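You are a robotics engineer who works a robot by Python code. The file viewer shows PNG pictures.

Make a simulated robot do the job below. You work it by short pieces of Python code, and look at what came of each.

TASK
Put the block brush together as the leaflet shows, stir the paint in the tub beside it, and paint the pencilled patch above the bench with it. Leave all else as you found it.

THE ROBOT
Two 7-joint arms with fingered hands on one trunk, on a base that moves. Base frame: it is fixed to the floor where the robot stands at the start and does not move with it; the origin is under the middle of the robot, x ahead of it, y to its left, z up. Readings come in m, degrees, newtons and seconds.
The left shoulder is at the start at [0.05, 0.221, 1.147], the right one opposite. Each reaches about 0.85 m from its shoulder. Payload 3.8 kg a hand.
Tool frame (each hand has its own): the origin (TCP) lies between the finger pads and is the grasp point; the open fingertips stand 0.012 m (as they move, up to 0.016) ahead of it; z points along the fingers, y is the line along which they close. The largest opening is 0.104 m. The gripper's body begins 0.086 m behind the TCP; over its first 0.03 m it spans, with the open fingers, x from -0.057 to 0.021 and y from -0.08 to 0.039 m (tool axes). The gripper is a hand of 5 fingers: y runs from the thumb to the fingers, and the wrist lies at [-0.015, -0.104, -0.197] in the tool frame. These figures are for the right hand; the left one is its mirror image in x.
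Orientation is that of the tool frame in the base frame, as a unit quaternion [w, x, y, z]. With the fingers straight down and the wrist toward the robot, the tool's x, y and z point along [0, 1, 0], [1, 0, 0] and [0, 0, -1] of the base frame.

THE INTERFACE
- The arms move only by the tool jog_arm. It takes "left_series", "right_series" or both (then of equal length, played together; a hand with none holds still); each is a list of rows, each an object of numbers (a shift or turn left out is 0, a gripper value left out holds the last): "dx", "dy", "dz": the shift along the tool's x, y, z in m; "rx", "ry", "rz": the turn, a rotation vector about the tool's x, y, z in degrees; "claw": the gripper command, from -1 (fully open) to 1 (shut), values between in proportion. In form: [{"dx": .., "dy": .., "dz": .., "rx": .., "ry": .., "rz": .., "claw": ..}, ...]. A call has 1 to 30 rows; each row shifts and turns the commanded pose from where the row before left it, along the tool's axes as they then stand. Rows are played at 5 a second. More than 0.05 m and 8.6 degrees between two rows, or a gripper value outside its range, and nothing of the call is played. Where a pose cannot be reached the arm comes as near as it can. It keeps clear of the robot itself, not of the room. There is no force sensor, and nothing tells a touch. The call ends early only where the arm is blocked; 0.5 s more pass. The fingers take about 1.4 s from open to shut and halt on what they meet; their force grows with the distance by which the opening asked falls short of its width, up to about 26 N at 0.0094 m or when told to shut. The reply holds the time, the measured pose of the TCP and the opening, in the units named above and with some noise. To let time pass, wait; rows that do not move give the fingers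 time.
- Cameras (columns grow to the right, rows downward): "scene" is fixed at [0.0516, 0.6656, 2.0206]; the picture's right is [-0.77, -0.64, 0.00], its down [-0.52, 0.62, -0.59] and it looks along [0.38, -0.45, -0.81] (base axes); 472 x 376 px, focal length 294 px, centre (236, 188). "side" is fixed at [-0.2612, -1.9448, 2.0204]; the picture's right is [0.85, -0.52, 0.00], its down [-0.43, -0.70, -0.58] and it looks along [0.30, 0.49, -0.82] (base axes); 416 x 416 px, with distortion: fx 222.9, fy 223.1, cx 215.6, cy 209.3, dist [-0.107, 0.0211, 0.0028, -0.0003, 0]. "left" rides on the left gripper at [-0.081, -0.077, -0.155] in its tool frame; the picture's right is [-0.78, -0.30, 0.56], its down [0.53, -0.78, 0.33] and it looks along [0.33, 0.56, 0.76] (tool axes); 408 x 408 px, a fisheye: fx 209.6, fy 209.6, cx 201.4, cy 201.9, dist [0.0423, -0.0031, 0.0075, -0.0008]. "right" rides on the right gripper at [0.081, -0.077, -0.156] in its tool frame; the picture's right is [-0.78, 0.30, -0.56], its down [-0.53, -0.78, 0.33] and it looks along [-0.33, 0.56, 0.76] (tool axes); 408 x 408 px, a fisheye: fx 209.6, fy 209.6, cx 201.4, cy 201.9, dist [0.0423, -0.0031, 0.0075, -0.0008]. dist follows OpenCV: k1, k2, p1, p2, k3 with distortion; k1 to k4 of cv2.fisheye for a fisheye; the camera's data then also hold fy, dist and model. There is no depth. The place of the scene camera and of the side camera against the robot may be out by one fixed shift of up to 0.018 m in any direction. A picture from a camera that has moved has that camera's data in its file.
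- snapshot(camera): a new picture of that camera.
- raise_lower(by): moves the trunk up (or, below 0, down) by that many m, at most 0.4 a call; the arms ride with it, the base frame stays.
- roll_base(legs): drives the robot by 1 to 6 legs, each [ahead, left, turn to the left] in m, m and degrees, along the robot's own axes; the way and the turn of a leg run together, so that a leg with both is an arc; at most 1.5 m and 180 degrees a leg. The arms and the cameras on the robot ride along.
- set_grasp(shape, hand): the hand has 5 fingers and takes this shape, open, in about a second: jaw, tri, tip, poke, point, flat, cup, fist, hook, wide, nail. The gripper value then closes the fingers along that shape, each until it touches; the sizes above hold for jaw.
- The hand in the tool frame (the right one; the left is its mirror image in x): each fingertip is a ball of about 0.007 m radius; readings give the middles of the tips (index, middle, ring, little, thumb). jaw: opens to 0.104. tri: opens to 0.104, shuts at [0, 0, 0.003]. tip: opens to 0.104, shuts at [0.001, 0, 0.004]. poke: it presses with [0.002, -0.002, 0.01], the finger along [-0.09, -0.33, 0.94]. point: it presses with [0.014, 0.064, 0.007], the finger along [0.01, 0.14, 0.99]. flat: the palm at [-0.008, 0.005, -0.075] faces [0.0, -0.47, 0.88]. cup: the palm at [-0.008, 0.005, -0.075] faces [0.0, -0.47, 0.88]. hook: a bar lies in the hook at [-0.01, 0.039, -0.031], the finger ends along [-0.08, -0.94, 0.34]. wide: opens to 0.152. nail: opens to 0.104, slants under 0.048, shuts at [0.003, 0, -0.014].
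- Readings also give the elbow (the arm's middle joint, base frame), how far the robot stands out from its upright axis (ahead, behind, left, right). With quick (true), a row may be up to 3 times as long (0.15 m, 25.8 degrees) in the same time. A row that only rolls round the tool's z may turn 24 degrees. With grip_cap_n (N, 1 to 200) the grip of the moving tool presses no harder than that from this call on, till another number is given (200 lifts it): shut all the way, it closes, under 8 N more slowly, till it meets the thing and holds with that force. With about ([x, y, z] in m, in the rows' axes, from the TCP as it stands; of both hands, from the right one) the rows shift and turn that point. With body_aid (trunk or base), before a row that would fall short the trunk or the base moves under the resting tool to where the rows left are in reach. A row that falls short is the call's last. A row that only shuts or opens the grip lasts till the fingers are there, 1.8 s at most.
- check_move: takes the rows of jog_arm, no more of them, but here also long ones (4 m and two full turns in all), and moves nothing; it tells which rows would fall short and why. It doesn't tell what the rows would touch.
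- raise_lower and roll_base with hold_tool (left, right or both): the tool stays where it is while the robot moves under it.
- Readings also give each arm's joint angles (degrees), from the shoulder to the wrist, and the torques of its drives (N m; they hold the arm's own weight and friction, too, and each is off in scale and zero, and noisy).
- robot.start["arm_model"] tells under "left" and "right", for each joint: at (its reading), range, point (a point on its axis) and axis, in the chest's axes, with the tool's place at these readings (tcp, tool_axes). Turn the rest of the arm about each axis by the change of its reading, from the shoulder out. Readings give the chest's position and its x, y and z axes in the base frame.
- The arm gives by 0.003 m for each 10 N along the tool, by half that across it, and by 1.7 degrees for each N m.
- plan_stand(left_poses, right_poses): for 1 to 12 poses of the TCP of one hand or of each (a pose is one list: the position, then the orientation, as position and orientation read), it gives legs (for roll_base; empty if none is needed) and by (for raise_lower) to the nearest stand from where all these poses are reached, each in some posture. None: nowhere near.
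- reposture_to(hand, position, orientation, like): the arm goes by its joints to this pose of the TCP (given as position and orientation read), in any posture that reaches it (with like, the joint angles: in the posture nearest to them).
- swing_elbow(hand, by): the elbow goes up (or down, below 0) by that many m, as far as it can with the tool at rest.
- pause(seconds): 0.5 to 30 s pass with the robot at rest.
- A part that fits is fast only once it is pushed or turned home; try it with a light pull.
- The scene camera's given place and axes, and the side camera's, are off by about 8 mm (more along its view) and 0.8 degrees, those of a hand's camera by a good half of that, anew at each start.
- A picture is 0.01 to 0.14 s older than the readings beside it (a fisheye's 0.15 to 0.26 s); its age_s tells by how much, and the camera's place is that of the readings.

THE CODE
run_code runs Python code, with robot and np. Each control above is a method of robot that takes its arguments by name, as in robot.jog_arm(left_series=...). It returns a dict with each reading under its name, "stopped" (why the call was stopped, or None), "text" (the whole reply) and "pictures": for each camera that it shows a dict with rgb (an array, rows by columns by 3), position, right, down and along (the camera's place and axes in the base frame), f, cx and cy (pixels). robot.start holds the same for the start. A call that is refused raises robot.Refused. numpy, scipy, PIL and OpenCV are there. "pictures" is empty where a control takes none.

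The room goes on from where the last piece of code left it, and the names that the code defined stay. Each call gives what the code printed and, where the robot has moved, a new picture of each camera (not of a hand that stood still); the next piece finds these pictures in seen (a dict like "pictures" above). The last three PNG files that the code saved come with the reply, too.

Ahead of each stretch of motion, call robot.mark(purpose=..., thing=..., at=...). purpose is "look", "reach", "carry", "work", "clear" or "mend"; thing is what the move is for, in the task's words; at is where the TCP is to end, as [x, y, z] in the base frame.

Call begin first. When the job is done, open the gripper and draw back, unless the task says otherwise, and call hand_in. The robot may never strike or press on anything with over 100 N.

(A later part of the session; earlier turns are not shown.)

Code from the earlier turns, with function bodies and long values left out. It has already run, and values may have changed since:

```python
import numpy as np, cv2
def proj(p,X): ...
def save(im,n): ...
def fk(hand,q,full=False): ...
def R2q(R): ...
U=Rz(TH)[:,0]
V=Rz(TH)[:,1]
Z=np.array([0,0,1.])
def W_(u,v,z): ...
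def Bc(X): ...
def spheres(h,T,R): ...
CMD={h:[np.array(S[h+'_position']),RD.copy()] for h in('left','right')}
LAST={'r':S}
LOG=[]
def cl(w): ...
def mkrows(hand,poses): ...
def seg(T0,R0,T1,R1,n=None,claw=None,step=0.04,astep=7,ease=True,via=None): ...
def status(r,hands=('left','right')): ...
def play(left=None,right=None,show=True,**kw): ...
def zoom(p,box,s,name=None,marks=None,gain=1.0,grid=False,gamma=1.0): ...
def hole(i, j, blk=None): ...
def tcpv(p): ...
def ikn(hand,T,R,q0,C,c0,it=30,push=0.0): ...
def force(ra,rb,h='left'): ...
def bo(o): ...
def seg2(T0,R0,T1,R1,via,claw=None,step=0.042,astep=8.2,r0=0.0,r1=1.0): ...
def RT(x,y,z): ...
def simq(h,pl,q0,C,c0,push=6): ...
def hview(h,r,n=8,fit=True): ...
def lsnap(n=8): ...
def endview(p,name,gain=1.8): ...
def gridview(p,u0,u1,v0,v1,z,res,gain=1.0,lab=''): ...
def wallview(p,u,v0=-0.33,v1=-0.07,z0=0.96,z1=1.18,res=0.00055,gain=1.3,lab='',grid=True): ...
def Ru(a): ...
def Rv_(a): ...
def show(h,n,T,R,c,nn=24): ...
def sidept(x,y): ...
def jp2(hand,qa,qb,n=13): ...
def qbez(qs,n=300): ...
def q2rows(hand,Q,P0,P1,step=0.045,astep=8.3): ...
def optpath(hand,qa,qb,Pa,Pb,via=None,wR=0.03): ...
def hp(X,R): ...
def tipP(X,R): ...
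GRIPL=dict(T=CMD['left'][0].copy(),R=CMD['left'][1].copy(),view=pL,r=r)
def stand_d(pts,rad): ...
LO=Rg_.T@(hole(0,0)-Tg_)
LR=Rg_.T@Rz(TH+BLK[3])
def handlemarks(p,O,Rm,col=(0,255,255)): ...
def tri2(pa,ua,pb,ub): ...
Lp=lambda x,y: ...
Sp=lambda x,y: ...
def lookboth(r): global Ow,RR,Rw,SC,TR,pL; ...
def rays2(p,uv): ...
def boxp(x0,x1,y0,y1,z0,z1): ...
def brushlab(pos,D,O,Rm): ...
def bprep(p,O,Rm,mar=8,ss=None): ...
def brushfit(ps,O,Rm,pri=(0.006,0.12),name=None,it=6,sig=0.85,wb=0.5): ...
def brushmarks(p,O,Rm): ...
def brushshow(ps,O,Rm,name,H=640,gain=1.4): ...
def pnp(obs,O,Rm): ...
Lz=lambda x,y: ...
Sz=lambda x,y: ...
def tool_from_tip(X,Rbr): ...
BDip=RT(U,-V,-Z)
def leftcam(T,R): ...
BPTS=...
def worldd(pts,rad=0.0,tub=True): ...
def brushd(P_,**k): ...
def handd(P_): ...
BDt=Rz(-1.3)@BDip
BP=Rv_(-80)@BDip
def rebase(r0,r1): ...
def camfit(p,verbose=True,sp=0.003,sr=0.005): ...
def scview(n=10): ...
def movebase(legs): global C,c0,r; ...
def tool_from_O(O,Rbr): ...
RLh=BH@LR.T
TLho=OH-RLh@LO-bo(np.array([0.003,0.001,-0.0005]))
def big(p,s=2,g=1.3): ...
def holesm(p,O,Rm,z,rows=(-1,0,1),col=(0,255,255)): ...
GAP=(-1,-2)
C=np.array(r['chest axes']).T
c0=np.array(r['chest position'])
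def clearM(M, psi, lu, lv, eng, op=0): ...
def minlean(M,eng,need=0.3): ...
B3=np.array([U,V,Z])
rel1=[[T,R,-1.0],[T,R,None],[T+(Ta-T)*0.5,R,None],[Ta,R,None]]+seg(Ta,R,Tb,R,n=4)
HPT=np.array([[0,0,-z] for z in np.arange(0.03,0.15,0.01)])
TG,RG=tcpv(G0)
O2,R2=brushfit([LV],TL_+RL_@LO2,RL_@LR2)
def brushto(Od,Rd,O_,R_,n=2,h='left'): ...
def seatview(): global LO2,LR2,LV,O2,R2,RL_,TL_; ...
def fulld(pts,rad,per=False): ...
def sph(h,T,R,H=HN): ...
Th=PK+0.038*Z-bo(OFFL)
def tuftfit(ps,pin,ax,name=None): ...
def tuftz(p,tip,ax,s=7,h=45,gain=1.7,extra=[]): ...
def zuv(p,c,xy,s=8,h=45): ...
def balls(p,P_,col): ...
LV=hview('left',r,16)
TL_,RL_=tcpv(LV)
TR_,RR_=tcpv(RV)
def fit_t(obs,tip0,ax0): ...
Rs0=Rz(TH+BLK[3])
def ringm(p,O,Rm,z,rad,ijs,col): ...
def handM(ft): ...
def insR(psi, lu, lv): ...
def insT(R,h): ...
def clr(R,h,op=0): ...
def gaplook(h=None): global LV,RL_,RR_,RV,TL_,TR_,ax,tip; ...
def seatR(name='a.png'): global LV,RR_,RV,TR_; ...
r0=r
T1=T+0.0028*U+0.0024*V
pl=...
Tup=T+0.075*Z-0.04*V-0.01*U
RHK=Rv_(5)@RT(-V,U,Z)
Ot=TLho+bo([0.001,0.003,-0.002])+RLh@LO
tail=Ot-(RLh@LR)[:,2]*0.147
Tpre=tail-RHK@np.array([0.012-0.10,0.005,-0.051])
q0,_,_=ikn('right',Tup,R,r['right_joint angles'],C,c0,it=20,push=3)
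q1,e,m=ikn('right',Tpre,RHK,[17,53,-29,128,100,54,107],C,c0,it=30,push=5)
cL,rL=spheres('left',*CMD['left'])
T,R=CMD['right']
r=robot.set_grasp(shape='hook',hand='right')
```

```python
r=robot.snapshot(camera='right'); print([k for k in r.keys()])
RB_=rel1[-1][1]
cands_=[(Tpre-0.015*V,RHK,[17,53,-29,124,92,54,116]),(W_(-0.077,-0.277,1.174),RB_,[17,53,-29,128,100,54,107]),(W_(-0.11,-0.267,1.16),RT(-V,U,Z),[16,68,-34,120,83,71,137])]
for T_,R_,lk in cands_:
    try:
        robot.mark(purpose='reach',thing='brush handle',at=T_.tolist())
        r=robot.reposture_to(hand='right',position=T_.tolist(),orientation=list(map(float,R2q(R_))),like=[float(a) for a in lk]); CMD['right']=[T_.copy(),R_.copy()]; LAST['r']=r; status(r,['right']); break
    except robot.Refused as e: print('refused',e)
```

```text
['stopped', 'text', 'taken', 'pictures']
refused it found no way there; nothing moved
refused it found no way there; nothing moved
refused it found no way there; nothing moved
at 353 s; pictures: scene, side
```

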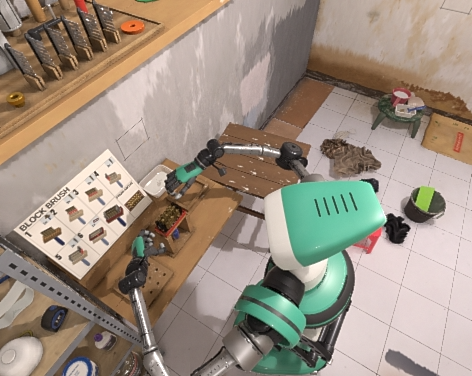

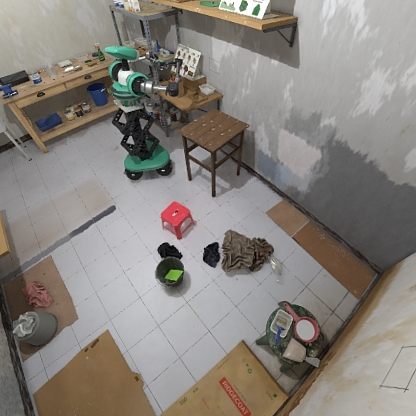

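```python
r=LAST['r']; q0=np.array(r['right_joint angles']); T,R=CMD['right']
qm=q0+(q1-q0)*0.3; Rm_=C@fk('right',qm)[1]; Tm_=W_(-0.04,-0.15,1.15)
pl=seg(T,R,Tm_,Rm_,astep=7.5); print([np.round(q).astype(int).tolist() for q,e,m in simq('right',pl,q0,C,c0)])
robot.mark(purpose='reach',thing='brush handle',at=Tpre.tolist())
r=play(right=pl)
try:
    r=robot.reposture_to(hand='right',position=Tpre.tolist(),orientation=list(map(float,R2q(RHK))),like=[float(a) for a in q1]); CMD['right']=[Tpre.copy(),RHK.copy()]; LAST['r']=r; status(r,['right'])
except robot.Refused as e: print('refused',e)
```

```text
[[81, 47, -56, 100, 98, -55, -11], [78, 49, -53, 101, 101, -53, -9], [75, 51, -51, 102, 104, -50, -7], [71, 54, -48, 104, 107, -47, -5], [67, 56, -44, 105, 111, -44, -2], [63, 58, -41, 107, 114, -40, 0], [59, 60, -37, 108, 117, -37, 3], [55, 61, -34, 110, 118, -34, 5], [51, 62, -31, 111, 119, -32, 8]]
t 355.4 stopped None chest [0.0922, 0.2542, 1.1561] base [0.0842, 0.2536, 9.0]
right B [-0.0385 -0.1509  1.1503] err mm [ 1.5 -0.9  0.3] deg [-0.07 -0.21  0.  ] w 0.0397 q [57.4, 66.0, -38.8, 110.6, 126.9, -28.8, 3.0]
refused it found no way there; nothing moved
at 355 s; pictures: scene, right, side
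```

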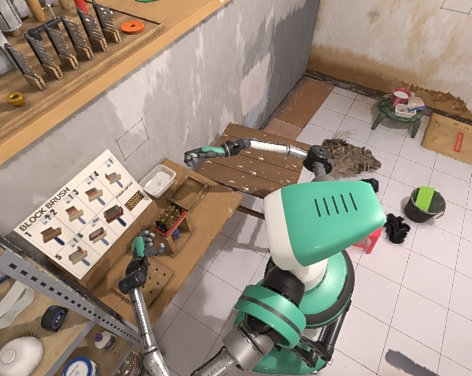

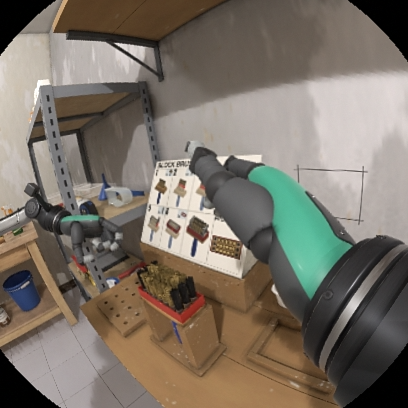

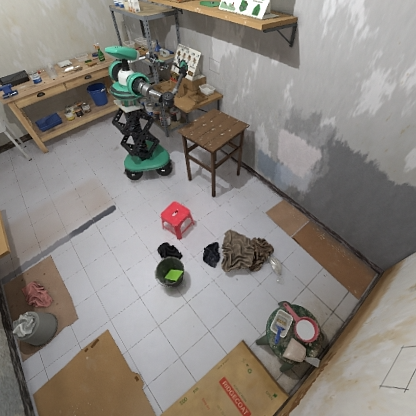

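```python
q0=np.array(r['right_joint angles']); C=np.array(r['chest axes']).T; c0=np.array(r['chest position'])
for f_ in(0.9,0.8,0.7,0.6,0.5):
    q=q0+(q1-q0)*f_; t,R_=fk('right',q); T_=C@t+c0; R_=C@R_
    print(f_,np.round(q),np.round(Bc(T_),3))
    try:
        r=robot.reposture_to(hand='right',position=T_.tolist(),orientation=list(map(float,R2q(R_))),like=[float(a) for a in q]); CMD['right']=[T_.copy(),R_.copy()]; LAST['r']=r; status(r,['right']); break
    except robot.Refused as e: print('refused',e)
```

```text
0.9 [ 26.  49. -35. 118.  87.  46. 110.] [-0.048 -0.239  1.174]
refused it found no way there; nothing moved
0.8 [ 29.  51. -35. 117.  91.  38.  98.] [-0.028 -0.217  1.176]
refused it found no way there; nothing moved
0.7 [ 33.  53. -36. 116.  96.  30.  86.] [-0.012 -0.197  1.176]
refused it found no way there; nothing moved
0.6 [ 36.  55. -36. 116. 100.  21.  74.] [-0.001 -0.179  1.173]
refused it found no way there; nothing moved
0.5 [ 40.  57. -37. 115. 105.  13.  62.] [ 0.004 -0.164  1.168]
refused it found no way there; nothing moved
at 355 s; pictures: scene, side
```

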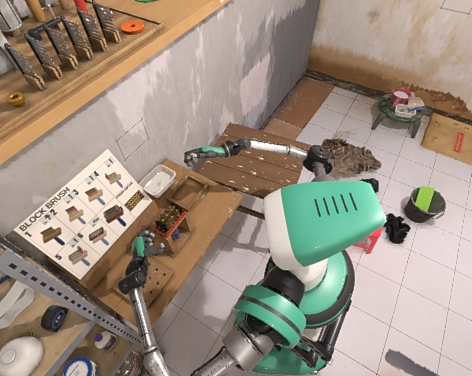

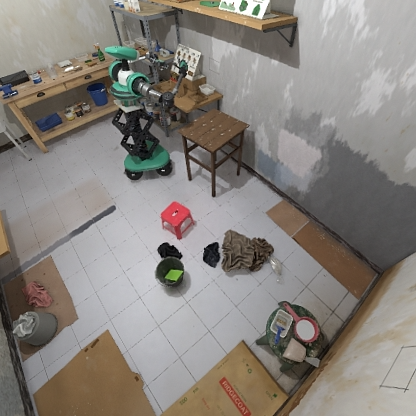

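```python
Q=np.array([q0+(q1-q0)*f_ for f_ in np.linspace(0,1,60)])
pl=q2rows('right',Q,CMD['right'],[Tpre,RHK]); print(len(pl))
for push in(0,6,20):
    o=simq('right',pl,q0,C,c0,push=push); print(push,[np.round(q[4:]).astype(int).tolist() for q,e,m in o])
print(robot.check_move(right_series=mkrows('right',pl))['text'][:500])
```

```text
16
0 [[126, -22, 9], [127, -16, 14], [128, -10, 18], [131, -5, 20], [134, -1, 21], [135, 2, 22], [136, 3, 23], [135, 3, 24], [135, 2, 24], [134, 0, 25], [134, -3, 25], [135, -7, 25], [137, -11, 25], [139, -16, 25], [143, -20, 25], [146, -24, 26]]
6 [[124, -23, 11], [122, -18, 18], [120, -12, 25], [119, -7, 31], [119, -1, 35], [118, 2, 39], [117, 5, 43], [114, 6, 47], [110, 5, 52], [104, -1, 55], [101, -10, 53], [107, -14, 47], [113, -18, 43], [120, -21, 39], [128, -24, 37], [136, -27, 34]]
20 [[120, -25, 13], [114, -21, 23], [109, -16, 32], [105, -10, 41], [102, -3, 51], [104, 6, 57], [105, 11, 60], [104, 15, 65], [102, 19, 71], [98, 22, 78], [94, 26, 85], [91, 30, 93], [87, 35, 100], [85, 40, 108], [82, 45, 115], [80, 51, 122]]
every row is in reach
right fingertips at the last pose, as now bent (base frame): [[0.641, 0.103, 1.151], [0.643, 0.121, 1.157], [0.634, 0.138, 1.151], [0.62, 0.155, 1.137], [0.661, 0.064, 1.124]]
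at 355 s; pictures: scene, side
```

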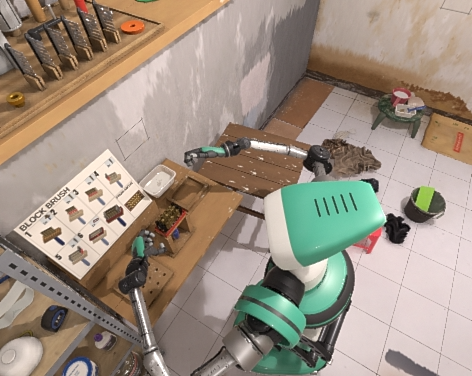

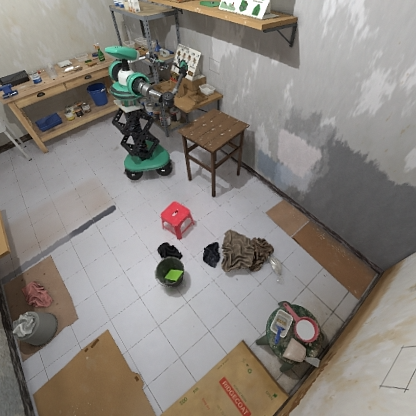

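```python
plR_=pl
TG_=GRIPL['T']+0.0012*U
T,R=CMD['left']; Th=TG_+0.03*Z
pl=seg2(T,R,Th,GRIPL['R'],[W_(-0.02,0.07,1.09),W_(0.004,-0.004,1.10),Th+0.04*Z],claw=cl(0.086),r1=0.7); pl+=[[Th,GRIPL['R'],None]]
pl=[[T,R,None]]*(len(plR_)-len(pl))+pl
JP=np.array([[-6,50,3],[11,50,4],[28,50,0],[43,50,-19],[0,-51,2],[8,5,-75]])/1000
dm=[]
for P_,Q_ in zip(pl,plR_):
    cL,rL=spheres('left',P_[0],P_[1]); cR,rR=spheres('right',Q_[0],Q_[1])
    dm.append((fulld(P_[0]+JP@P_[1].T,0.009)[0],round((np.linalg.norm(cR[:,None]-cL[None],axis=2)-rR[:,None]-rL[None]).min(),3)))
print(dm); assert np.min(dm)>0.008
robot.mark(purpose='reach',thing='band of the block brush',at=TG_.tolist())
r=robot.set_grasp(shape='jaw',hand='left'); LAST['r']=r
r=play(left=pl,right=plR_,grip_cap_n=200); print(Bc(np.array(r['right_elbow'])))
LV=hview('left',r,12); TL_,RL_=tcpv(LV); O2,R2=brushfit([LV],hole(0,0),Rs0)
print('tcp vis',Bc(TL_),'ref',Bc(TG),'brush',Bc(O2)); save(big(LV,2.5),'a.png')
```

```text
[(0.039, np.float64(0.242)), (0.039, np.float64(0.243)), (0.039, np.float64(0.238)), (0.039, np.float64(0.235)), (0.039, np.float64(0.236)), (0.039, np.float64(0.24)), (0.039, np.float64(0.247)), (0.037, np.float64(0.243)), (0.035, np.float64(0.232)), (0.037, np.float64(0.212)), (0.04, np.float64(0.178)), (0.04, np.float64(0.144)), (0.032, np.float64(0.113)), (0.015, np.float64(0.11)), (0.015, np.float64(0.1)), (0.015, np.float64(0.104))]
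t 360.1 stopped None chest [0.0919, 0.2542, 1.157] base [0.0841, 0.2536, 9.0]
left B [ 0.0031 -0.005   1.0014] err mm [-1.  -0.4 -0.2] deg [-0.17  0.15  0.05] w 0.0839 q [100.4, 28.8, -85.4, 96.6, 58.6, -81.6, 69.2]
right B [-0.0709 -0.2626  1.168 ] err mm [ 1.6  0.4 -1.7] deg [ 0.22 -0.11 -0.28] w 0.0397 q [5.9, -7.9, 2.1, 118.9, 161.5, -22.1, 13.4]
[-0.4988 -0.2197  0.8576]
left feats 59 med 0.08 shift [-0.4  1.4 -0.2] [ 0.04  0.08 -0.25]
brushfit it 5 moved [ 0.1  1.3 -0.6] [-1.7  0.4 -0.7] sd [0.1 0.1 0.5] [0.2 0.2 0.2]
tcp vis [ 0.0035 -0.0035  1.0016] ref [ 0.006  -0.0033  0.9713] brush [0.0056 0.0047 0.9643]
at 360 s; pictures: scene, right, left, side, a.png
```

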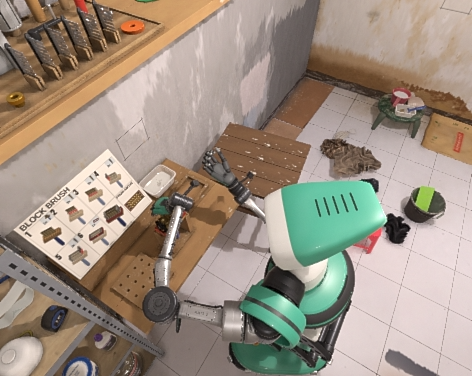

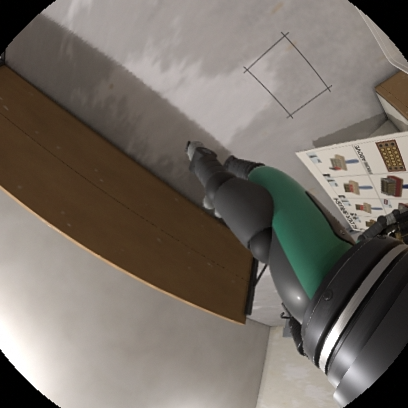

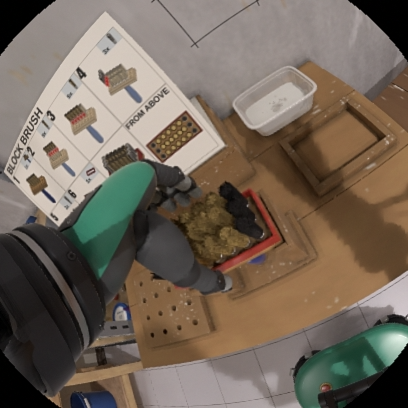

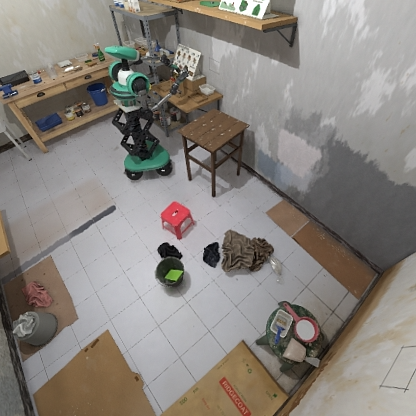

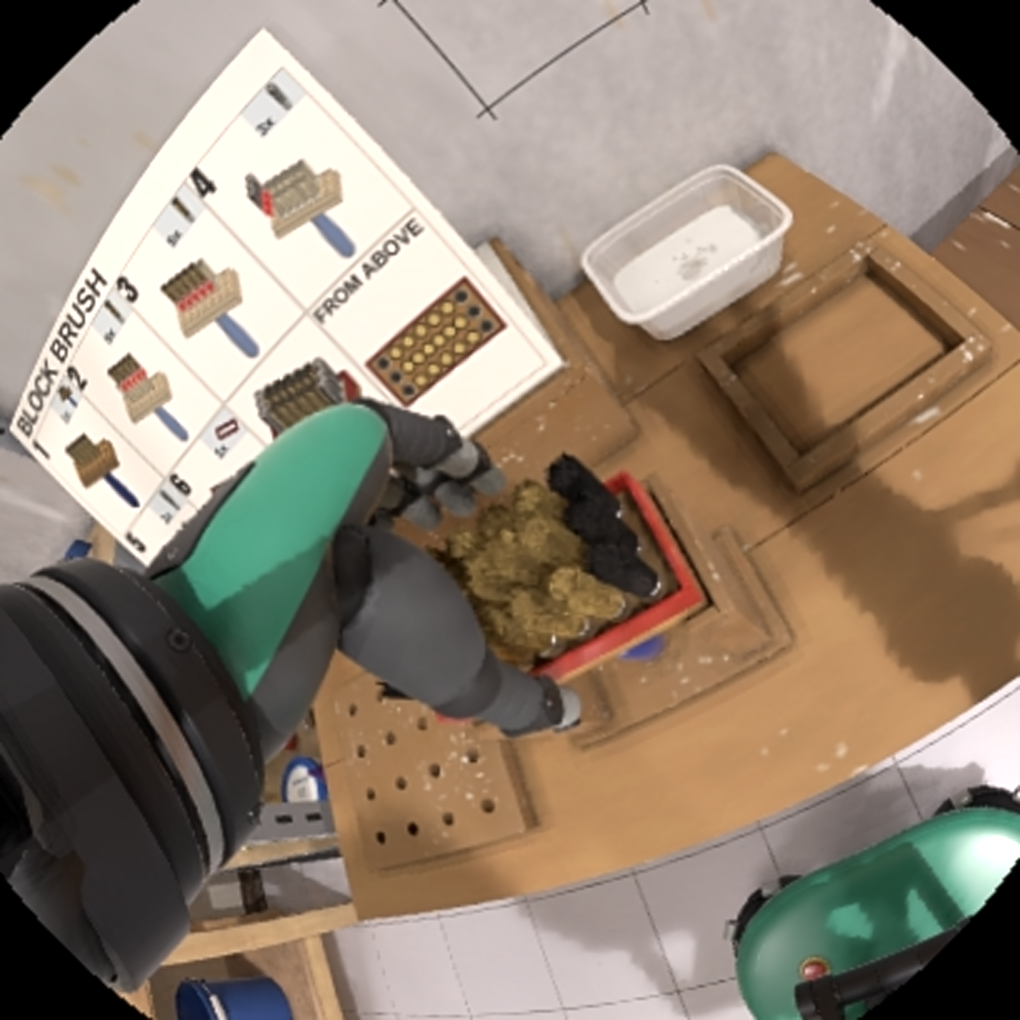

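```python
qn=np.array(r['right_joint angles']); C=np.array(r['chest axes']).T; c0=np.array(r['chest position'])
def selfm(h,T,R,q,sgn,n=40,st=6):
    out=[]; q=np.array(q,float); prev=None
    for k in range(n):
        t,r_,pts,ax=fk(h,q,True); J=np.vstack([np.cross(ax,t-pts).T,ax.T]); nv=np.linalg.svd(J)[2][-1]
        if prev is None: nv=nv*np.sign(nv[1])*sgn
        elif nv@prev<0: nv=-nv
        prev=nv; q,e,m=ikn(h,T,R,q+st*nv,C,c0,it=8); out.append((q.copy(),m,Bc(C@fk(h,q,True)[2][3]+c0)))
    return out
for q,m,el in selfm('right',Tpre,RHK,qn,1,48)[::4]: print(np.round(q),round(m),np.round(el,2))
T,R=CMD['right']; Tg=T+R@np.array([-0.10,0.003,0.012])
BD=tool_from_O(W_(-0.02,-0.16,0.98),BDip)
test=seg(T,R,Tg,R,n=3)+seg(Tg,R,Tg-0.09*V,R,n=3)+seg(Tg-0.09*V,R,BD[0],BD[1])
print([np.round(q).astype(int).tolist() for q,e,m in simq('right',test,qn,C,c0,push=0)][::2])
print(robot.check_move(right_series=mkrows('right',test))['text'][:700])
```

```text
[  6.  -6.   1. 119. 166. -21.  10.] -2 [-0.5  -0.23  0.86]
[   6.    0.   -2.  119. -176.  -21.   -5.] -12 [-0.5  -0.26  0.86]
[   6.    6.   -4.  119. -159.  -22.  -19.] 5 [-0.5  -0.29  0.86]
[   7.   13.   -8.  119. -141.  -25.  -33.] 23 [-0.49 -0.32  0.87]
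[   9.   22.  -13.  119. -125.  -32.  -46.] 25 [-0.48 -0.36  0.88]
[  13.   34.  -21.  119. -110.  -41.  -54.] 25 [-0.47 -0.41  0.91]
[ 20.  45. -32. 119. -99. -52. -58.] 25 [-0.45 -0.45  0.95]
[ 31.  54. -46. 119. -91. -63. -59.] 25 [-0.42 -0.48  0.99]
[ 45.  60. -62. 119. -85. -71. -59.] 25 [-0.4  -0.5   1.03]
[ 60.  62. -78. 119. -81. -78. -58.] 25 [-0.39 -0.5   1.06]
[ 75.  63. -95. 119. -76. -84. -57.] 25 [-0.37 -0.5   1.09]
[  90.   61. -112.  119.  -72.  -90.  -55.] 25 [-0.36 -0.5   1.12]
[[6, -11, -1, 119, 160, -22, 10], [6, -20, -8, 116, 155, -23, 3], [7, -12, -2, 119, 159, -20, 10], [8, -6, 0, 118, 159, -20, 13], [9, 1, -1, 117, 156, -20, 12], [10, 10, -3, 116, 152, -18, 11], [13, 21, -7, 116, 148, -14, 12], [18, 34, -14, 116, 144, -8, 14], [29, 49, -27, 117, 143, 1, 17], [52, 61, -51, 118, 149, 9, 15], [74, 63, -73, 118, 162, 14, 6]]
right hand would fall short: row 2, 3 (row 2: the arm would meet the robot's body; short by 0.02 m and 0.0 degrees; another posture of the arm reaches the last pose; with body_aid the robot looks for a place from which the rows are in reach)
right fingertips at the last pose, as now bent (base frame): [[0.681, 0.265, 1.129], [0.686, 0.271, 1.111], [0.681, 0.266, 1.093], [0.67, 0.252, 1.073], [0.693, 0.237, 1.17]]
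at 360 s; pictures: scene, side
```

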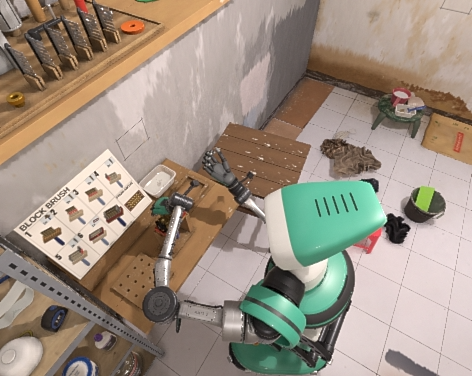

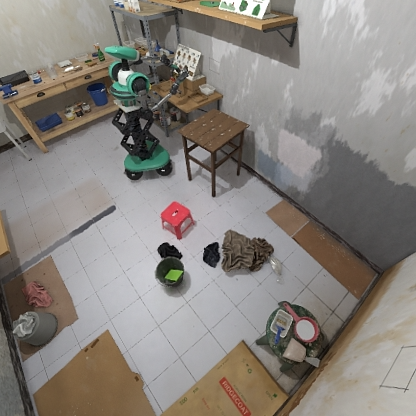

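```python
TRc,RRc=CMD['right']; TRm=np.array(r['right_position'])
tail_goal=TRm+RRc@np.array([0.012,0.005,-0.051]); Ogoal=tail_goal+0.147*V
TLg=Ogoal-RLh@LO-bo([0.001,0.003,-0.002]); TLp=TLg+0.105*V; print(Bc(TLg),Bc(TLp))
T,R=CMD['left']
down=[[TG_+0.010*Z,R,None],[TG_,R,None]]
up=[[TG_+0.008*Z,R,None],[TG_+0.022*Z,R,None]]+seg2(TG_+0.022*Z,R,TLp,RLh,[W_(0.0,-0.005,1.02),W_(-0.075,0.0,1.01),W_(-0.09,0.0,1.08)],r0=0.36)
on=seg(TLp,RLh,TLg,RLh,n=3)
o=simq('left',down+up+on,r['left_joint angles'],C,c0,push=3); Pp=[TG_,R]
cR,rR=spheres('right',TRc,RRc)
for P_,(q,e,m) in zip(down+up+on,o):
    ds=[min(stand_d(a[0]+(LO+HPT@LR.T)@a[1].T,0.014),stand_d(a[0]+(LO+BPTS@LR.T)@a[1].T,0)) for a in seg(Pp[0],Pp[1],P_[0],P_[1],n=4,ease=False)]; Pp=P_
    hp_=P_[0]+(LO+HPT@LR.T)@P_[1].T
    print(np.round(Bc(P_[0]),3),np.round(q),round(m),round(min(ds),3),'handle-right',round((np.linalg.norm(hp_[:,None]-cR[None],axis=2)-rR[None]).min()-0.014,3))
print(robot.check_move(left_series=mkrows('left',down+up+on))['text'][:400])
test=seg(TRc,RRc,BD[0],BD[1]); print(robot.check_move(right_series=mkrows('right',test))['text'][:300]); print([np.round(q).astype(int).tolist() for q,e,m in simq('right',test,qn,C,c0,push=0)][::2])
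```

```text
[-0.0707 -0.1243  1.1254] [-0.0707 -0.0193  1.1254]
[ 0.004 -0.005  0.982] [ 99.  29. -87.  97.  57. -80.  70.] 35 0.0 handle-right 0.243
[ 0.004 -0.005  0.972] [ 98.  29. -88.  97.  56. -79.  71.] 36 0.0 handle-right 0.248
[ 0.004 -0.005  0.98 ] [ 99.  29. -87.  97.  57. -80.  70.] 35 0.0 handle-right 0.244
[ 0.004 -0.005  0.994] [100.  29. -87.  96.  58. -80.  70.] 35 0.005 handle-right 0.238
[-0.02  -0.004  1.013] [102.  31. -86. 102.  60. -84.  72.] 31 0.02 handle-right 0.224
[-0.048 -0.003  1.03 ] [104.  34. -84. 108.  62. -85.  75.] 30 0.033 handle-right 0.211
[-0.055 -0.003  1.036] [102.  39. -81. 112.  64. -80.  78.] 32 0.019 handle-right 0.203
[-0.061 -0.003  1.044] [ 99.  44. -79. 116.  65. -74.  80.] 28 0.014 handle-right 0.192
[-0.067 -0.003  1.052] [ 96.  49. -76. 119.  67. -68.  82.] 25 0.015 handle-right 0.17
[-0.071 -0.004  1.06 ] [ 93.  53. -74. 121.  68. -61.  84.] 23 0.02 handle-right 0.148
[-0.075 -0.005  1.07 ] [ 90.  57. -72. 123.  69. -53.  85.] 21 0.025 handle-right 0.128
[-0.077 -0.007  1.079] [ 87.  60. -70. 124.  70. -46.  87.] 20 0.039 handle-right 0.106
[-0.077 -0.009  1.089] [ 83.  63. -69. 125.  71. -38.  89.] 19 0.06 handle-right 0.08
[-0.077 -0.011  1.098] [ 80.  64. -68. 125.  71. -29.  92.] 19 0.083 handle-right 0.059
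[-0.076 -0.013  1.108] [ 76.  65. -67. 125.  69. -21.  95.] 19 0.084 handle-right 0.045
[-0.074 -0.016  1.117] [ 71.  64. -65. 124.  65. -14. 101.] 20 0.089 handle-right 0.032
[-0.071 -0.019  1.125] [ 63.  62. -59. 123.  58.  -8. 108.] 21 0.098 handle-right 0.03
[-0.071 -0.051  1.125] [ 57.  53. -52. 123.  50. -16. 111.] 21 0.107 handle-right 0.0
[-0.071 -0.092  1.125] [ 54.  43. -50. 121.  41. -23. 113.] 23 0.107 handle-right -0.028
[-0.071 -0.124  1.125] [ 53.  35. -49. 119.  36. -27. 113.] 25 0.11 handle-right -0.029
every row is in reach
left fingertips at the last pose, as now bent (base frame): [[0.639, 0.247, 1.132], [0.639, 0.247, 1.115], [0.639, 0.251, 1.098], [0.637, 0.267, 1.083], [0.539, 0.232, 1.126]]
every row is in reach
right fingertips at the last pose, as now bent (base frame): [[0.681, 0.265, 1.129], [0.686, 0.271, 1.111], [0.681, 0.266, 1.093], [0.67, 0.252, 1.073], [0.693, 0.237, 1.17]]
[[6, -5, 2, 118, 160, -22, 13], [7, 2, 1, 117, 157, -22, 12], [9, 10, -2, 116, 152, -20, 11], [12, 21, -6, 116, 148, -16, 12], [17, 34, -13, 116, 144, -9, 14], [28, 49, -26, 117, 142, 0, 17], [51, 61, -51, 118, 148, 9, 16], [75, 63, -74, 118, 161, 14, 7]]
at 360 s; pictures: scene, side
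```

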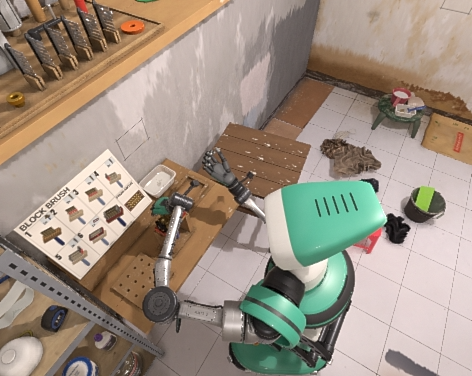

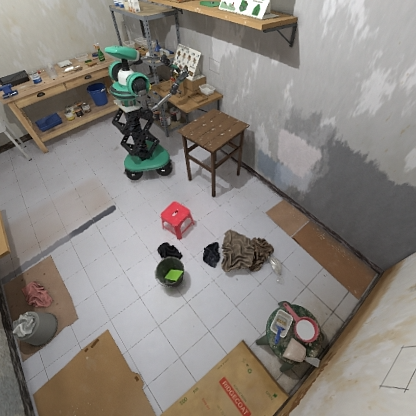

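```python
hd=np.array([np.cos(np.radians(9)),np.sin(np.radians(9)),0]); SHF=0.17*hd
print(np.round(B3@BDip,2)); print(np.round(B3@BP,2)); print(np.round(B3@BDt,2))
def chain(q,push,dz=0):
    P0=[TRc,RRc]; out=[]
    A=tool_from_tip(W_(0.27,-0.188,0.90)-SHF,BDip); B_=tool_from_tip(W_(0.27,-0.188,0.808)-SHF,BDip)
    W1=tool_from_tip(W_(0.362,-0.165,1.14)-SHF,BP); W2=tool_from_tip(W_(0.362,-0.165,1.0)-SHF,BP); W3=tool_from_tip(W_(0.362,-0.245,1.0)-SHF,BP); W4=tool_from_tip(W_(0.362,-0.245,1.14)-SHF,BP)
    M=tool_from_O(W_(-0.03,-0.2,1.0),BDip)
    for nm,P1 in [('M',M),('A',A),('B',B_),('A',A),('W1',W1),('W2',W2),('W3',W3),('W4',W4),('A',A),('M',M),('H',[TRc,RRc])]:
        o=simq('right',seg(P0[0],P0[1],P1[0],P1[1]),q,C,c0,push=push); q=o[-1][0]; P0=P1; print(nm,np.round(q).astype(int),round(min(a[2] for a in o)),round(max(a[1] for a in o),4),np.round(Bc(C@fk('right',q,True)[2][3]+c0),2))
for push in(0,3): print('push',push); chain(qn,push)
```

```text
[[ 1.  0.  0.]
 [-0. -1.  0.]
 [ 0.  0. -1.]]
[[ 0.17  0.    0.98]
 [-0.   -1.    0.  ]
 [ 0.98 -0.   -0.17]]
[[ 1.   -0.02  0.  ]
 [-0.02 -1.    0.  ]
 [ 0.    0.   -1.  ]]
push 0
M [ 77  71 -74 120 159   9  12] 4 0.0001 [-0.4  -0.53  1.12]
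A [ 71  47 -65  86 152  -5   9] 7 0.0 [-0.32 -0.45  1.07]
B [ 52  38 -48  79 148 -12  -4] 13 0.0 [-0.33 -0.42  0.99]
A [ 71  47 -65  86 150  -5  11] 14 0.0 [-0.32 -0.45  1.06]
W1 [ 46   6  -5  75 144 -65 -72] 15 0.0001 [-0.32 -0.28  0.94]
W2 [ 42   4  -4  57 146 -83 -86] 18 0.0 [-0.33 -0.27  0.93]
W3 [ 43  11  -1  54 149 -89 -81] 15 0.0 [-0.33 -0.31  0.93]
W4 [ 46  13  -1  73 149 -71 -68] 15 0.0 [-0.32 -0.32  0.95]
A [ 70  47 -63  86 143  -6  17] 16 0.0001 [-0.32 -0.45  1.06]
M [ 83  72 -80 120 151   9  22] 13 0.0 [-0.4  -0.53  1.13]
H [  7 -17   7 119 139 -26  32] 6 0.0 [-0.5  -0.18  0.87]
push 3
M [ 32  48 -18 120  62 -25  88] 12 0.0 [-0.41 -0.47  0.98]
A [ 53  35 -34  86  92 -20  50] 31 0.0 [-0.33 -0.41  0.99]
B [ 42  26 -25  79 105 -23  22] 49 0.0 [-0.35 -0.37  0.94]
A [ 53  35 -35  86  92 -20  50] 52 0.0 [-0.33 -0.41  0.99]
W1 [ 46  -5   8  75 127 -72 -64] 18 0.0 [-0.32 -0.23  0.94]
W2 [ 42  -5  11  57 129 -88 -80] 17 0.0 [-0.33 -0.24  0.93]
W3 [ 44   1  17  54 131 -94 -74] 20 0.0 [-0.32 -0.27  0.93]
W4 [ 49  -1  17  73 127 -79 -58] 22 0.0 [-0.31 -0.26  0.95]
A [ 44  17 -11  86  74 -38  46] 21 0.0 [-0.33 -0.34  0.94]
M [ 27  25  -4 120  62 -43  70] 24 0.0 [-0.41 -0.38  0.91]
H [  7 -19   8 119 135 -27  35] 4 0.0 [-0.49 -0.17  0.87]
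at 360 s; pictures: none, as the robot has not moved
```

```python
T,R=CMD['left']; TG2=TG_+0.0016*U+0.0008*V-0.0005*Z
pl=[[TG2+0.012*Z,R,None],[TG2+0.002*Z,R,cl(0.074)],[TG2,R,None],[TG2,R,cl(0.049)],[TG2,R,None],[TG2,R,None]]
robot.mark(purpose='reach',thing='band of the block brush',at=TG2.tolist())
r=play(left=pl,grip_cap_n=200); print(np.round(np.array(r['left_fingertips'])*1000,1)); LO2,LR2=LO.copy(),LR.copy(); seatview()
```

```text
t 362.6 stopped None chest [0.0924, 0.2541, 1.1569] base [0.0842, 0.2536, 9.0]
left B [ 0.0063 -0.0036  0.9702] err mm [ 0.7  0.2 -0.9] deg [-0.17  0.15  0.05] w 0.0526 q [97.5, 29.0, -86.8, 96.8, 55.6, -79.4, 70.4]
[[ -6.8  34.3   3.2]
 [ 11.2  33.7   3.1]
 [ 28.7  33.7  -0.2]
 [ 42.7  30.5 -12.7]
 [ -0.9 -36.4   2.9]]
left feats 54 med 0.08 shift [-1.3  1.   0.3] [-0.07  0.05 -0.22]
brushfit it 5 moved [ 0.8  1.  -0.1] [-1.4  0.2  0.2] sd [0.1 0.1 0.3] [0.2 0.2 0.1]
to ref mm [ 0.5  1.7 -0.5] deg [ 0.28 -0.57 -0.2 ] in hand [7.4 0.2 6.5]
at 363 s; pictures: scene, left, side, a.png
```

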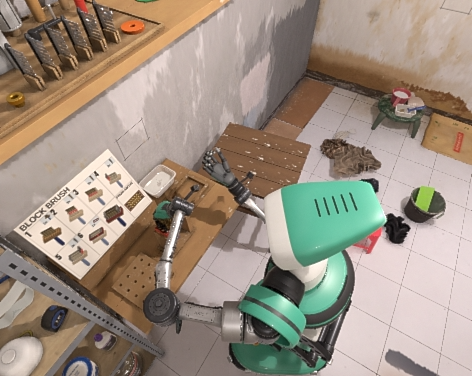

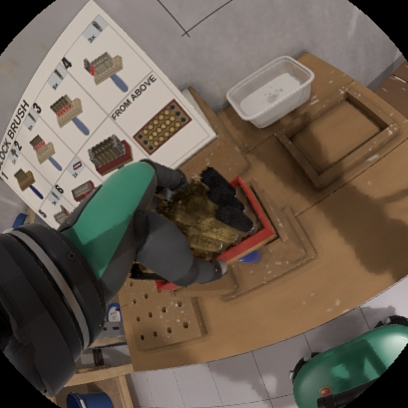

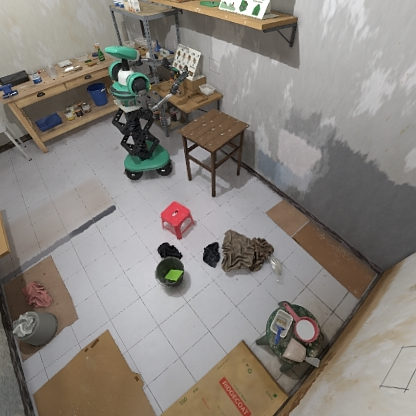

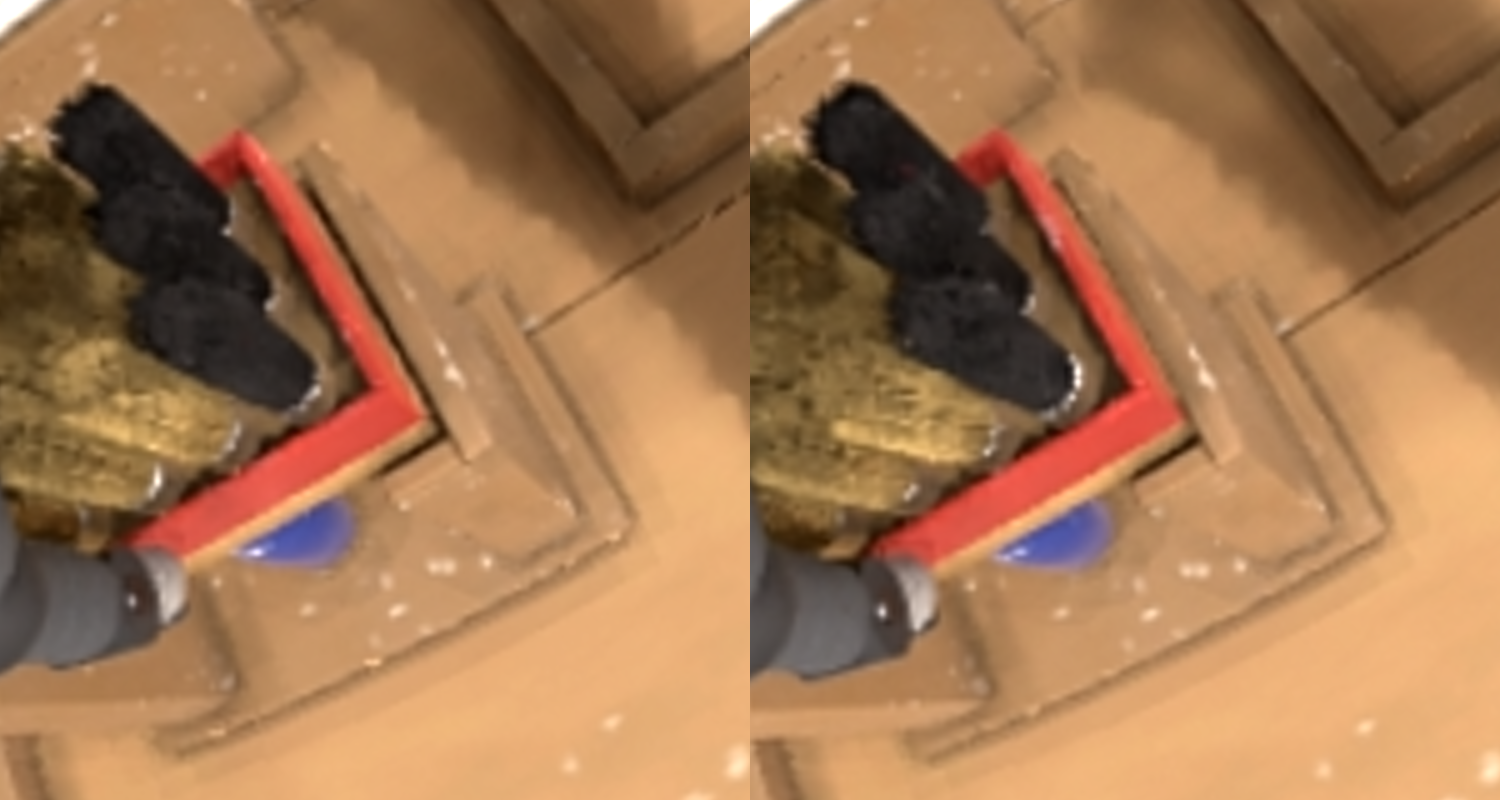

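```python
T,R=CMD['left']; d_=T-TG_
up=[[T+0.008*Z,R,None],[T+0.023*Z,R,None]]+seg2(T+0.023*Z,R,TLp,RLh,[W_(0.0,-0.005,1.02),W_(-0.078,0.0,1.01),W_(-0.092,0.0,1.08)],r0=0.37); up+=[[TLp,RLh,None]]
robot.mark(purpose='carry',thing='block brush to the right hand',at=TLp.tolist())
r=play(left=up)
LV=hview('left',r,12); RV=hview('right',r,12); SV=scview(); TL_,RL_=tcpv(LV); TR_,RR_=tcpv(RV)
O2,R2=brushfit([LV,SV],TL_+RL_@LO,RL_@LR); print(np.round(RL_.T@(O2-TL_)*1000,1),np.round(RL_.T@R2,3))
for nm,(O_,R_) in dict(fit=(O2,R2),nom=(TL_+RL_@LO,RL_@LR)).items(): print(nm,'tail in right',np.round(RR_.T@(O_-R_[:,2]*0.145-TR_)*1000,1),np.round(RR_.T@-R_[:,2],3))
tR=TR_+np.array(r['right_fingertips'])@RR_.T
a=zoom(LV,(215,215,300,300),8,None,gain=1.5,marks=handlemarks(LV,TL_+RL_@LO-0.002*R2[:,2],RL_@LR)+balls(LV,tR,(255,0,255)))
uv=proj(SV,O2-R2[:,2]*0.13); b=zoom(SV,(uv[0]-34,uv[1]-34,uv[0]+34,uv[1]+34),10,None,gain=1.1,marks=handlemarks(SV,TL_+RL_@LO-0.002*R2[:,2],RL_@LR)+balls(SV,tR,(255,0,255)))
save(np.hstack([a[:678],b[:678]]),'a.png')
```

```text
t 366.2 stopped None chest [0.092, 0.2538, 1.1561] base [0.0842, 0.2536, 9.0]
left B [-0.0726 -0.0184  1.1242] err mm [-1.9  0.8 -1.2] deg [-0.21 -0.18  0.34] w 0.0534 q [60.9, 61.7, -56.9, 123.7, 57.0, -9.3, 108.6]
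left feats 33 med 0.11 shift [ 1.5  3.6 -1.3] [-0.03 -0.04 -0.18]
right feats 36 med 0.12 shift [ 0.2  1.3 -0.6] [-0.08 -0.01  0.02]
brushfit it 5 moved [ 1.4 -1.9 -2.2] [ 2.   1.1 -0.6] sd [0.1 0.3 0.1] [0.2 0.1 0.2]
[8.8 0.4 8.5] [[ 0.013  0.999 -0.035]
 [ 1.    -0.012  0.014]
 [ 0.013 -0.035 -0.999]]
fit tail in right [-92.5   4.8 -58.1] [ 0.999 -0.002 -0.037]
nom tail in right [-94.5   4.7 -50.5] [1.    0.006 0.001]
at 366 s; pictures: scene, left, side, a.png
```

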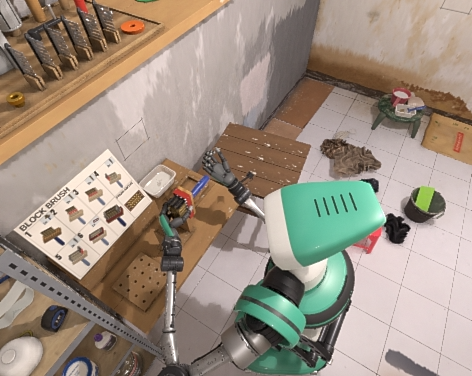

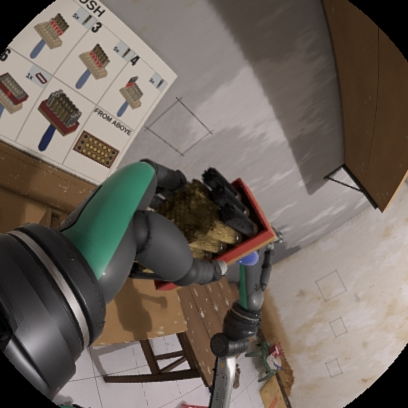

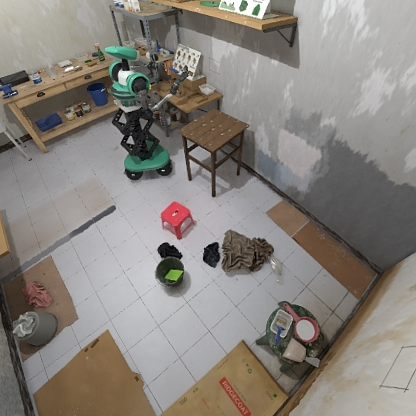

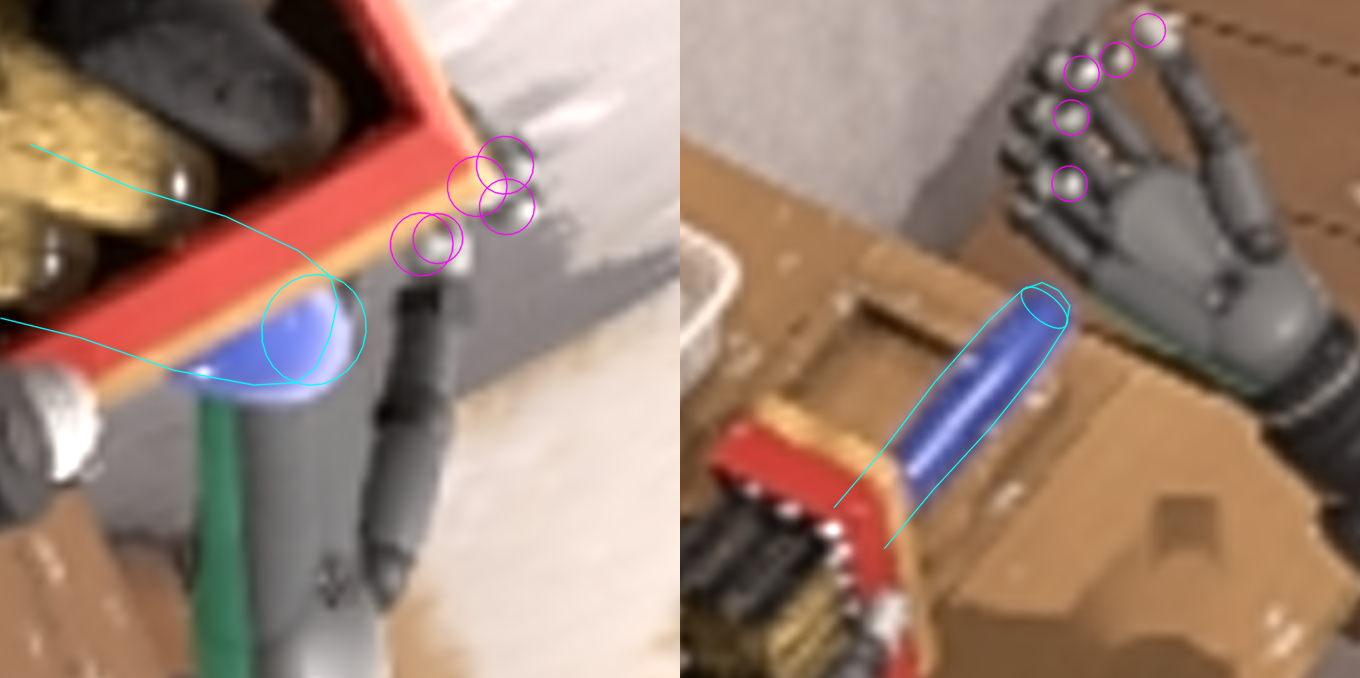

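```python
T,R=CMD['left']; cur=np.array([-0.093,0.0035,-0.055])
Ta=T+RR_@(np.array([-0.06,0.005,-0.052])-cur); Tb_=T+RR_@(np.array([0.004,0.005,-0.053])-cur); Tc=T+RR_@(np.array([0.012,0.005,-0.061])-cur)
pl=[[Ta,R,None],[(Ta+Tb_)/2+0.003*(-V),R,None],[Tb_,R,None],[Tc,R,None],[Tc,R,None]]
robot.mark(purpose='carry',thing='block brush into the right hand',at=Tc.tolist())
r0=r; r=play(left=pl); print('force on right',force(r0,r,'right'),np.round(np.array(r['right_fingertips'])*1000,1))
LV=hview('left',r,12); SV=scview(); RV=hview('right',r,12); TL_,RL_=tcpv(LV); TR_,RR_=tcpv(RV); tR=TR_+np.array(r['right_fingertips'])@RR_.T
O2,R2=brushfit([LV,SV],TL_+RL_@LO,RL_@LR)
for nm,(O_,R_) in dict(fit=(O2,R2),nom=(TL_+RL_@LO,RL_@LR)).items(): print(nm,'tail in right',np.round(RR_.T@(O_-R_[:,2]*0.145-TR_)*1000,1))
brushshow([LV,SV],O2,R2,'a.png')
```

```text
t 367.6 stopped None chest [0.092, 0.2537, 1.1564] base [0.0842, 0.2536, 9.0]
left B [-0.0711 -0.1249  1.1204] err mm [-1.2 -0.6  1.1] deg [-0.1  -0.17  0.46] w 0.0534 q [52.7, 35.7, -50.1, 119.3, 33.9, -26.3, 115.2]
force on right [-0.9 -2.5 -0.9] [[  8.4  33.2 -16.8]
 [-10.   36.7  -9.7]
 [-27.4  30.8 -16.1]
 [-46.8  20.9 -31.1]
 [ 50.   48.2 -41.8]]
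left feats 25 med 0.09 shift [ 1.5  3.5 -1.9] [-0.09 -0.08 -0.23]
right feats 36 med 0.13 shift [ 0.6  1.9 -0.1] [-0.    0.04  0.07]
brushfit it 5 moved [ 1.  -1.8 -1.9] [ 0.9  1.3 -0.8] sd [0.2 0.3 0.1] [0.2 0.1 0.2]
fit tail in right [ 12.7   5.9 -59.3]
nom tail in right [ 10.8   6.8 -54.6]
at 368 s; pictures: scene, left, side, a.png
```

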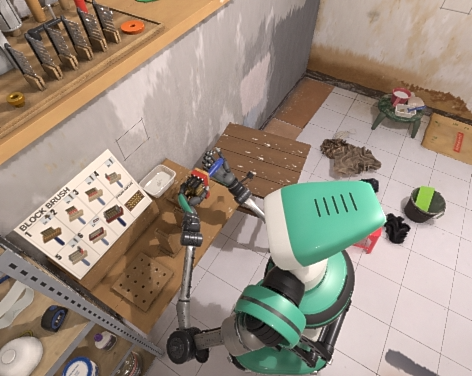

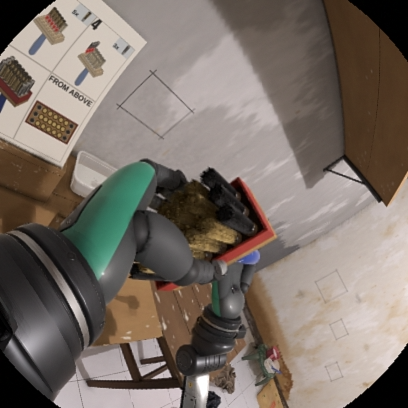

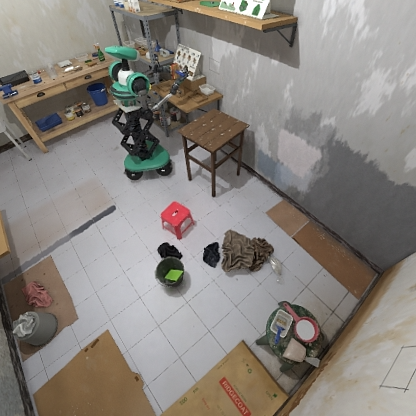

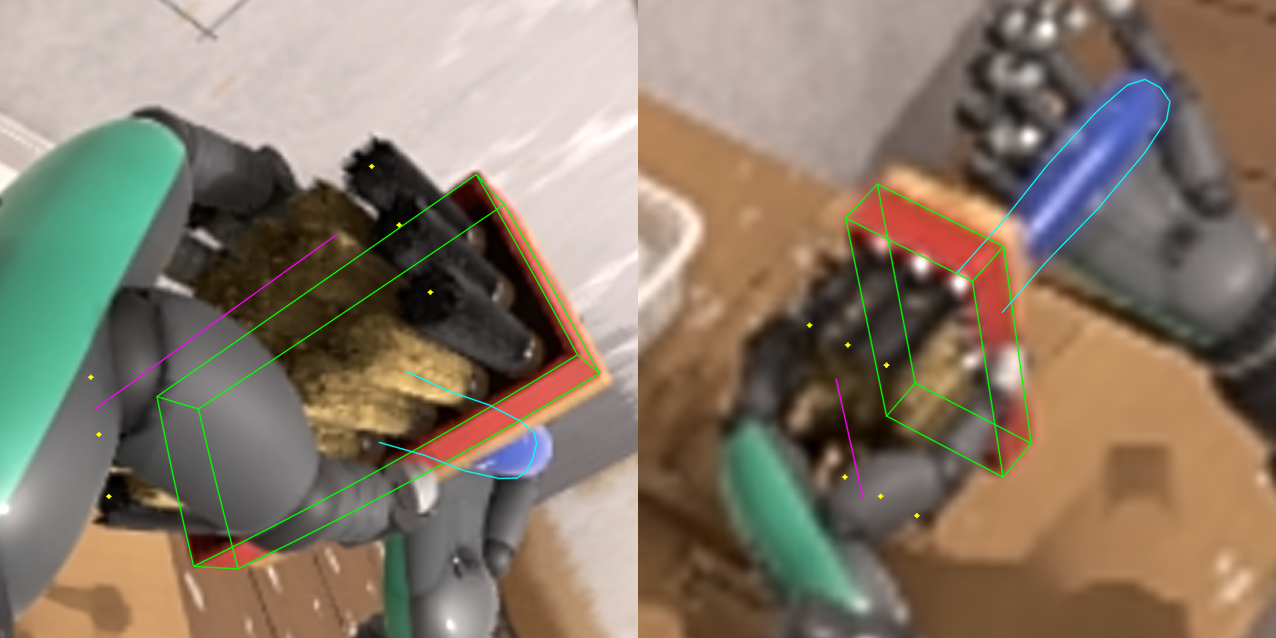

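```python
T,R=CMD['left']; Tc=T+RR_@np.array([0,-0.002,-0.005]); TRc,RRc=CMD['right']
robot.mark(purpose='reach',thing='brush handle',at=TRc.tolist())
r=play(left=[[Tc,R,None]]*4,right=[[TRc,RRc,None],[TRc,RRc,1.0],[TRc,RRc,None],[TRc,RRc,None]],grip_cap_n=200)
print(np.round(np.array(r['right_fingertips'])*1000,1),r['right_gripper_width'])
r=robot.pause(seconds=1.0); LAST['r']=r; print(np.round(np.array(r['right_fingertips'])*1000,1),r['right_gripper_width'])
LV=hview('left',r,12); SV=scview(); RV=hview('right',r,12); TL_,RL_=tcpv(LV); TR_,RR_=tcpv(RV)
O2,R2=brushfit([LV,SV],TL_+RL_@LO,RL_@LR); print('tail in right',np.round(RR_.T@(O2-R2[:,2]*0.145-TR_)*1000,1))
brushshow([LV,SV],O2,R2,'a.png')
```

```text
t 369.3 stopped None chest [0.0921, 0.2537, 1.1564] base [0.0842, 0.2536, 9.0]
left B [-0.0713 -0.1226  1.1161] err mm [1.1 1.6 1.6] deg [-0.11 -0.06  0.34] w 0.0534 q [52.0, 36.4, -50.1, 119.8, 33.8, -25.6, 114.9]
right B [-0.0736 -0.2645  1.1682] err mm [-1.1 -1.5 -1.5] deg [-0.27 -0.14 -0.43] w 0.0123 q [6.0, -7.5, 2.3, 118.9, 161.4, -22.1, 13.5]
[[  8.7   4.2 -45.8]
 [-11.    3.6 -43.3]
 [-26.9   1.7 -44.1]
 [-45.6   5.4 -41. ]
 [ 50.6  48.5 -40.7]] 0.0123
[[  7.1   3.5 -48.5]
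 [-10.1   2.3 -47.5]
 [-26.7   0.8 -45.7]
 [-44.1   2.1 -45. ]
 [ 51.7  47.2 -40.9]] 0.0094
left feats 25 med 0.09 shift [-0.   3.  -1.3] [-0.08 -0.1  -0.37]
right feats 36 med 0.13 shift [ 1.6  2.2 -1. ] [ 0.03 -0.06  0.07]
brushfit it 5 moved [ 0.6 -1.1 -2. ] [ 1.6  1.7 -1.5] sd [0.1 0.3 0.1] [0.2 0.1 0.2]
tail in right [  8.7   1.8 -66.6]
at 370 s; pictures: scene, right, left, side, a.png
```

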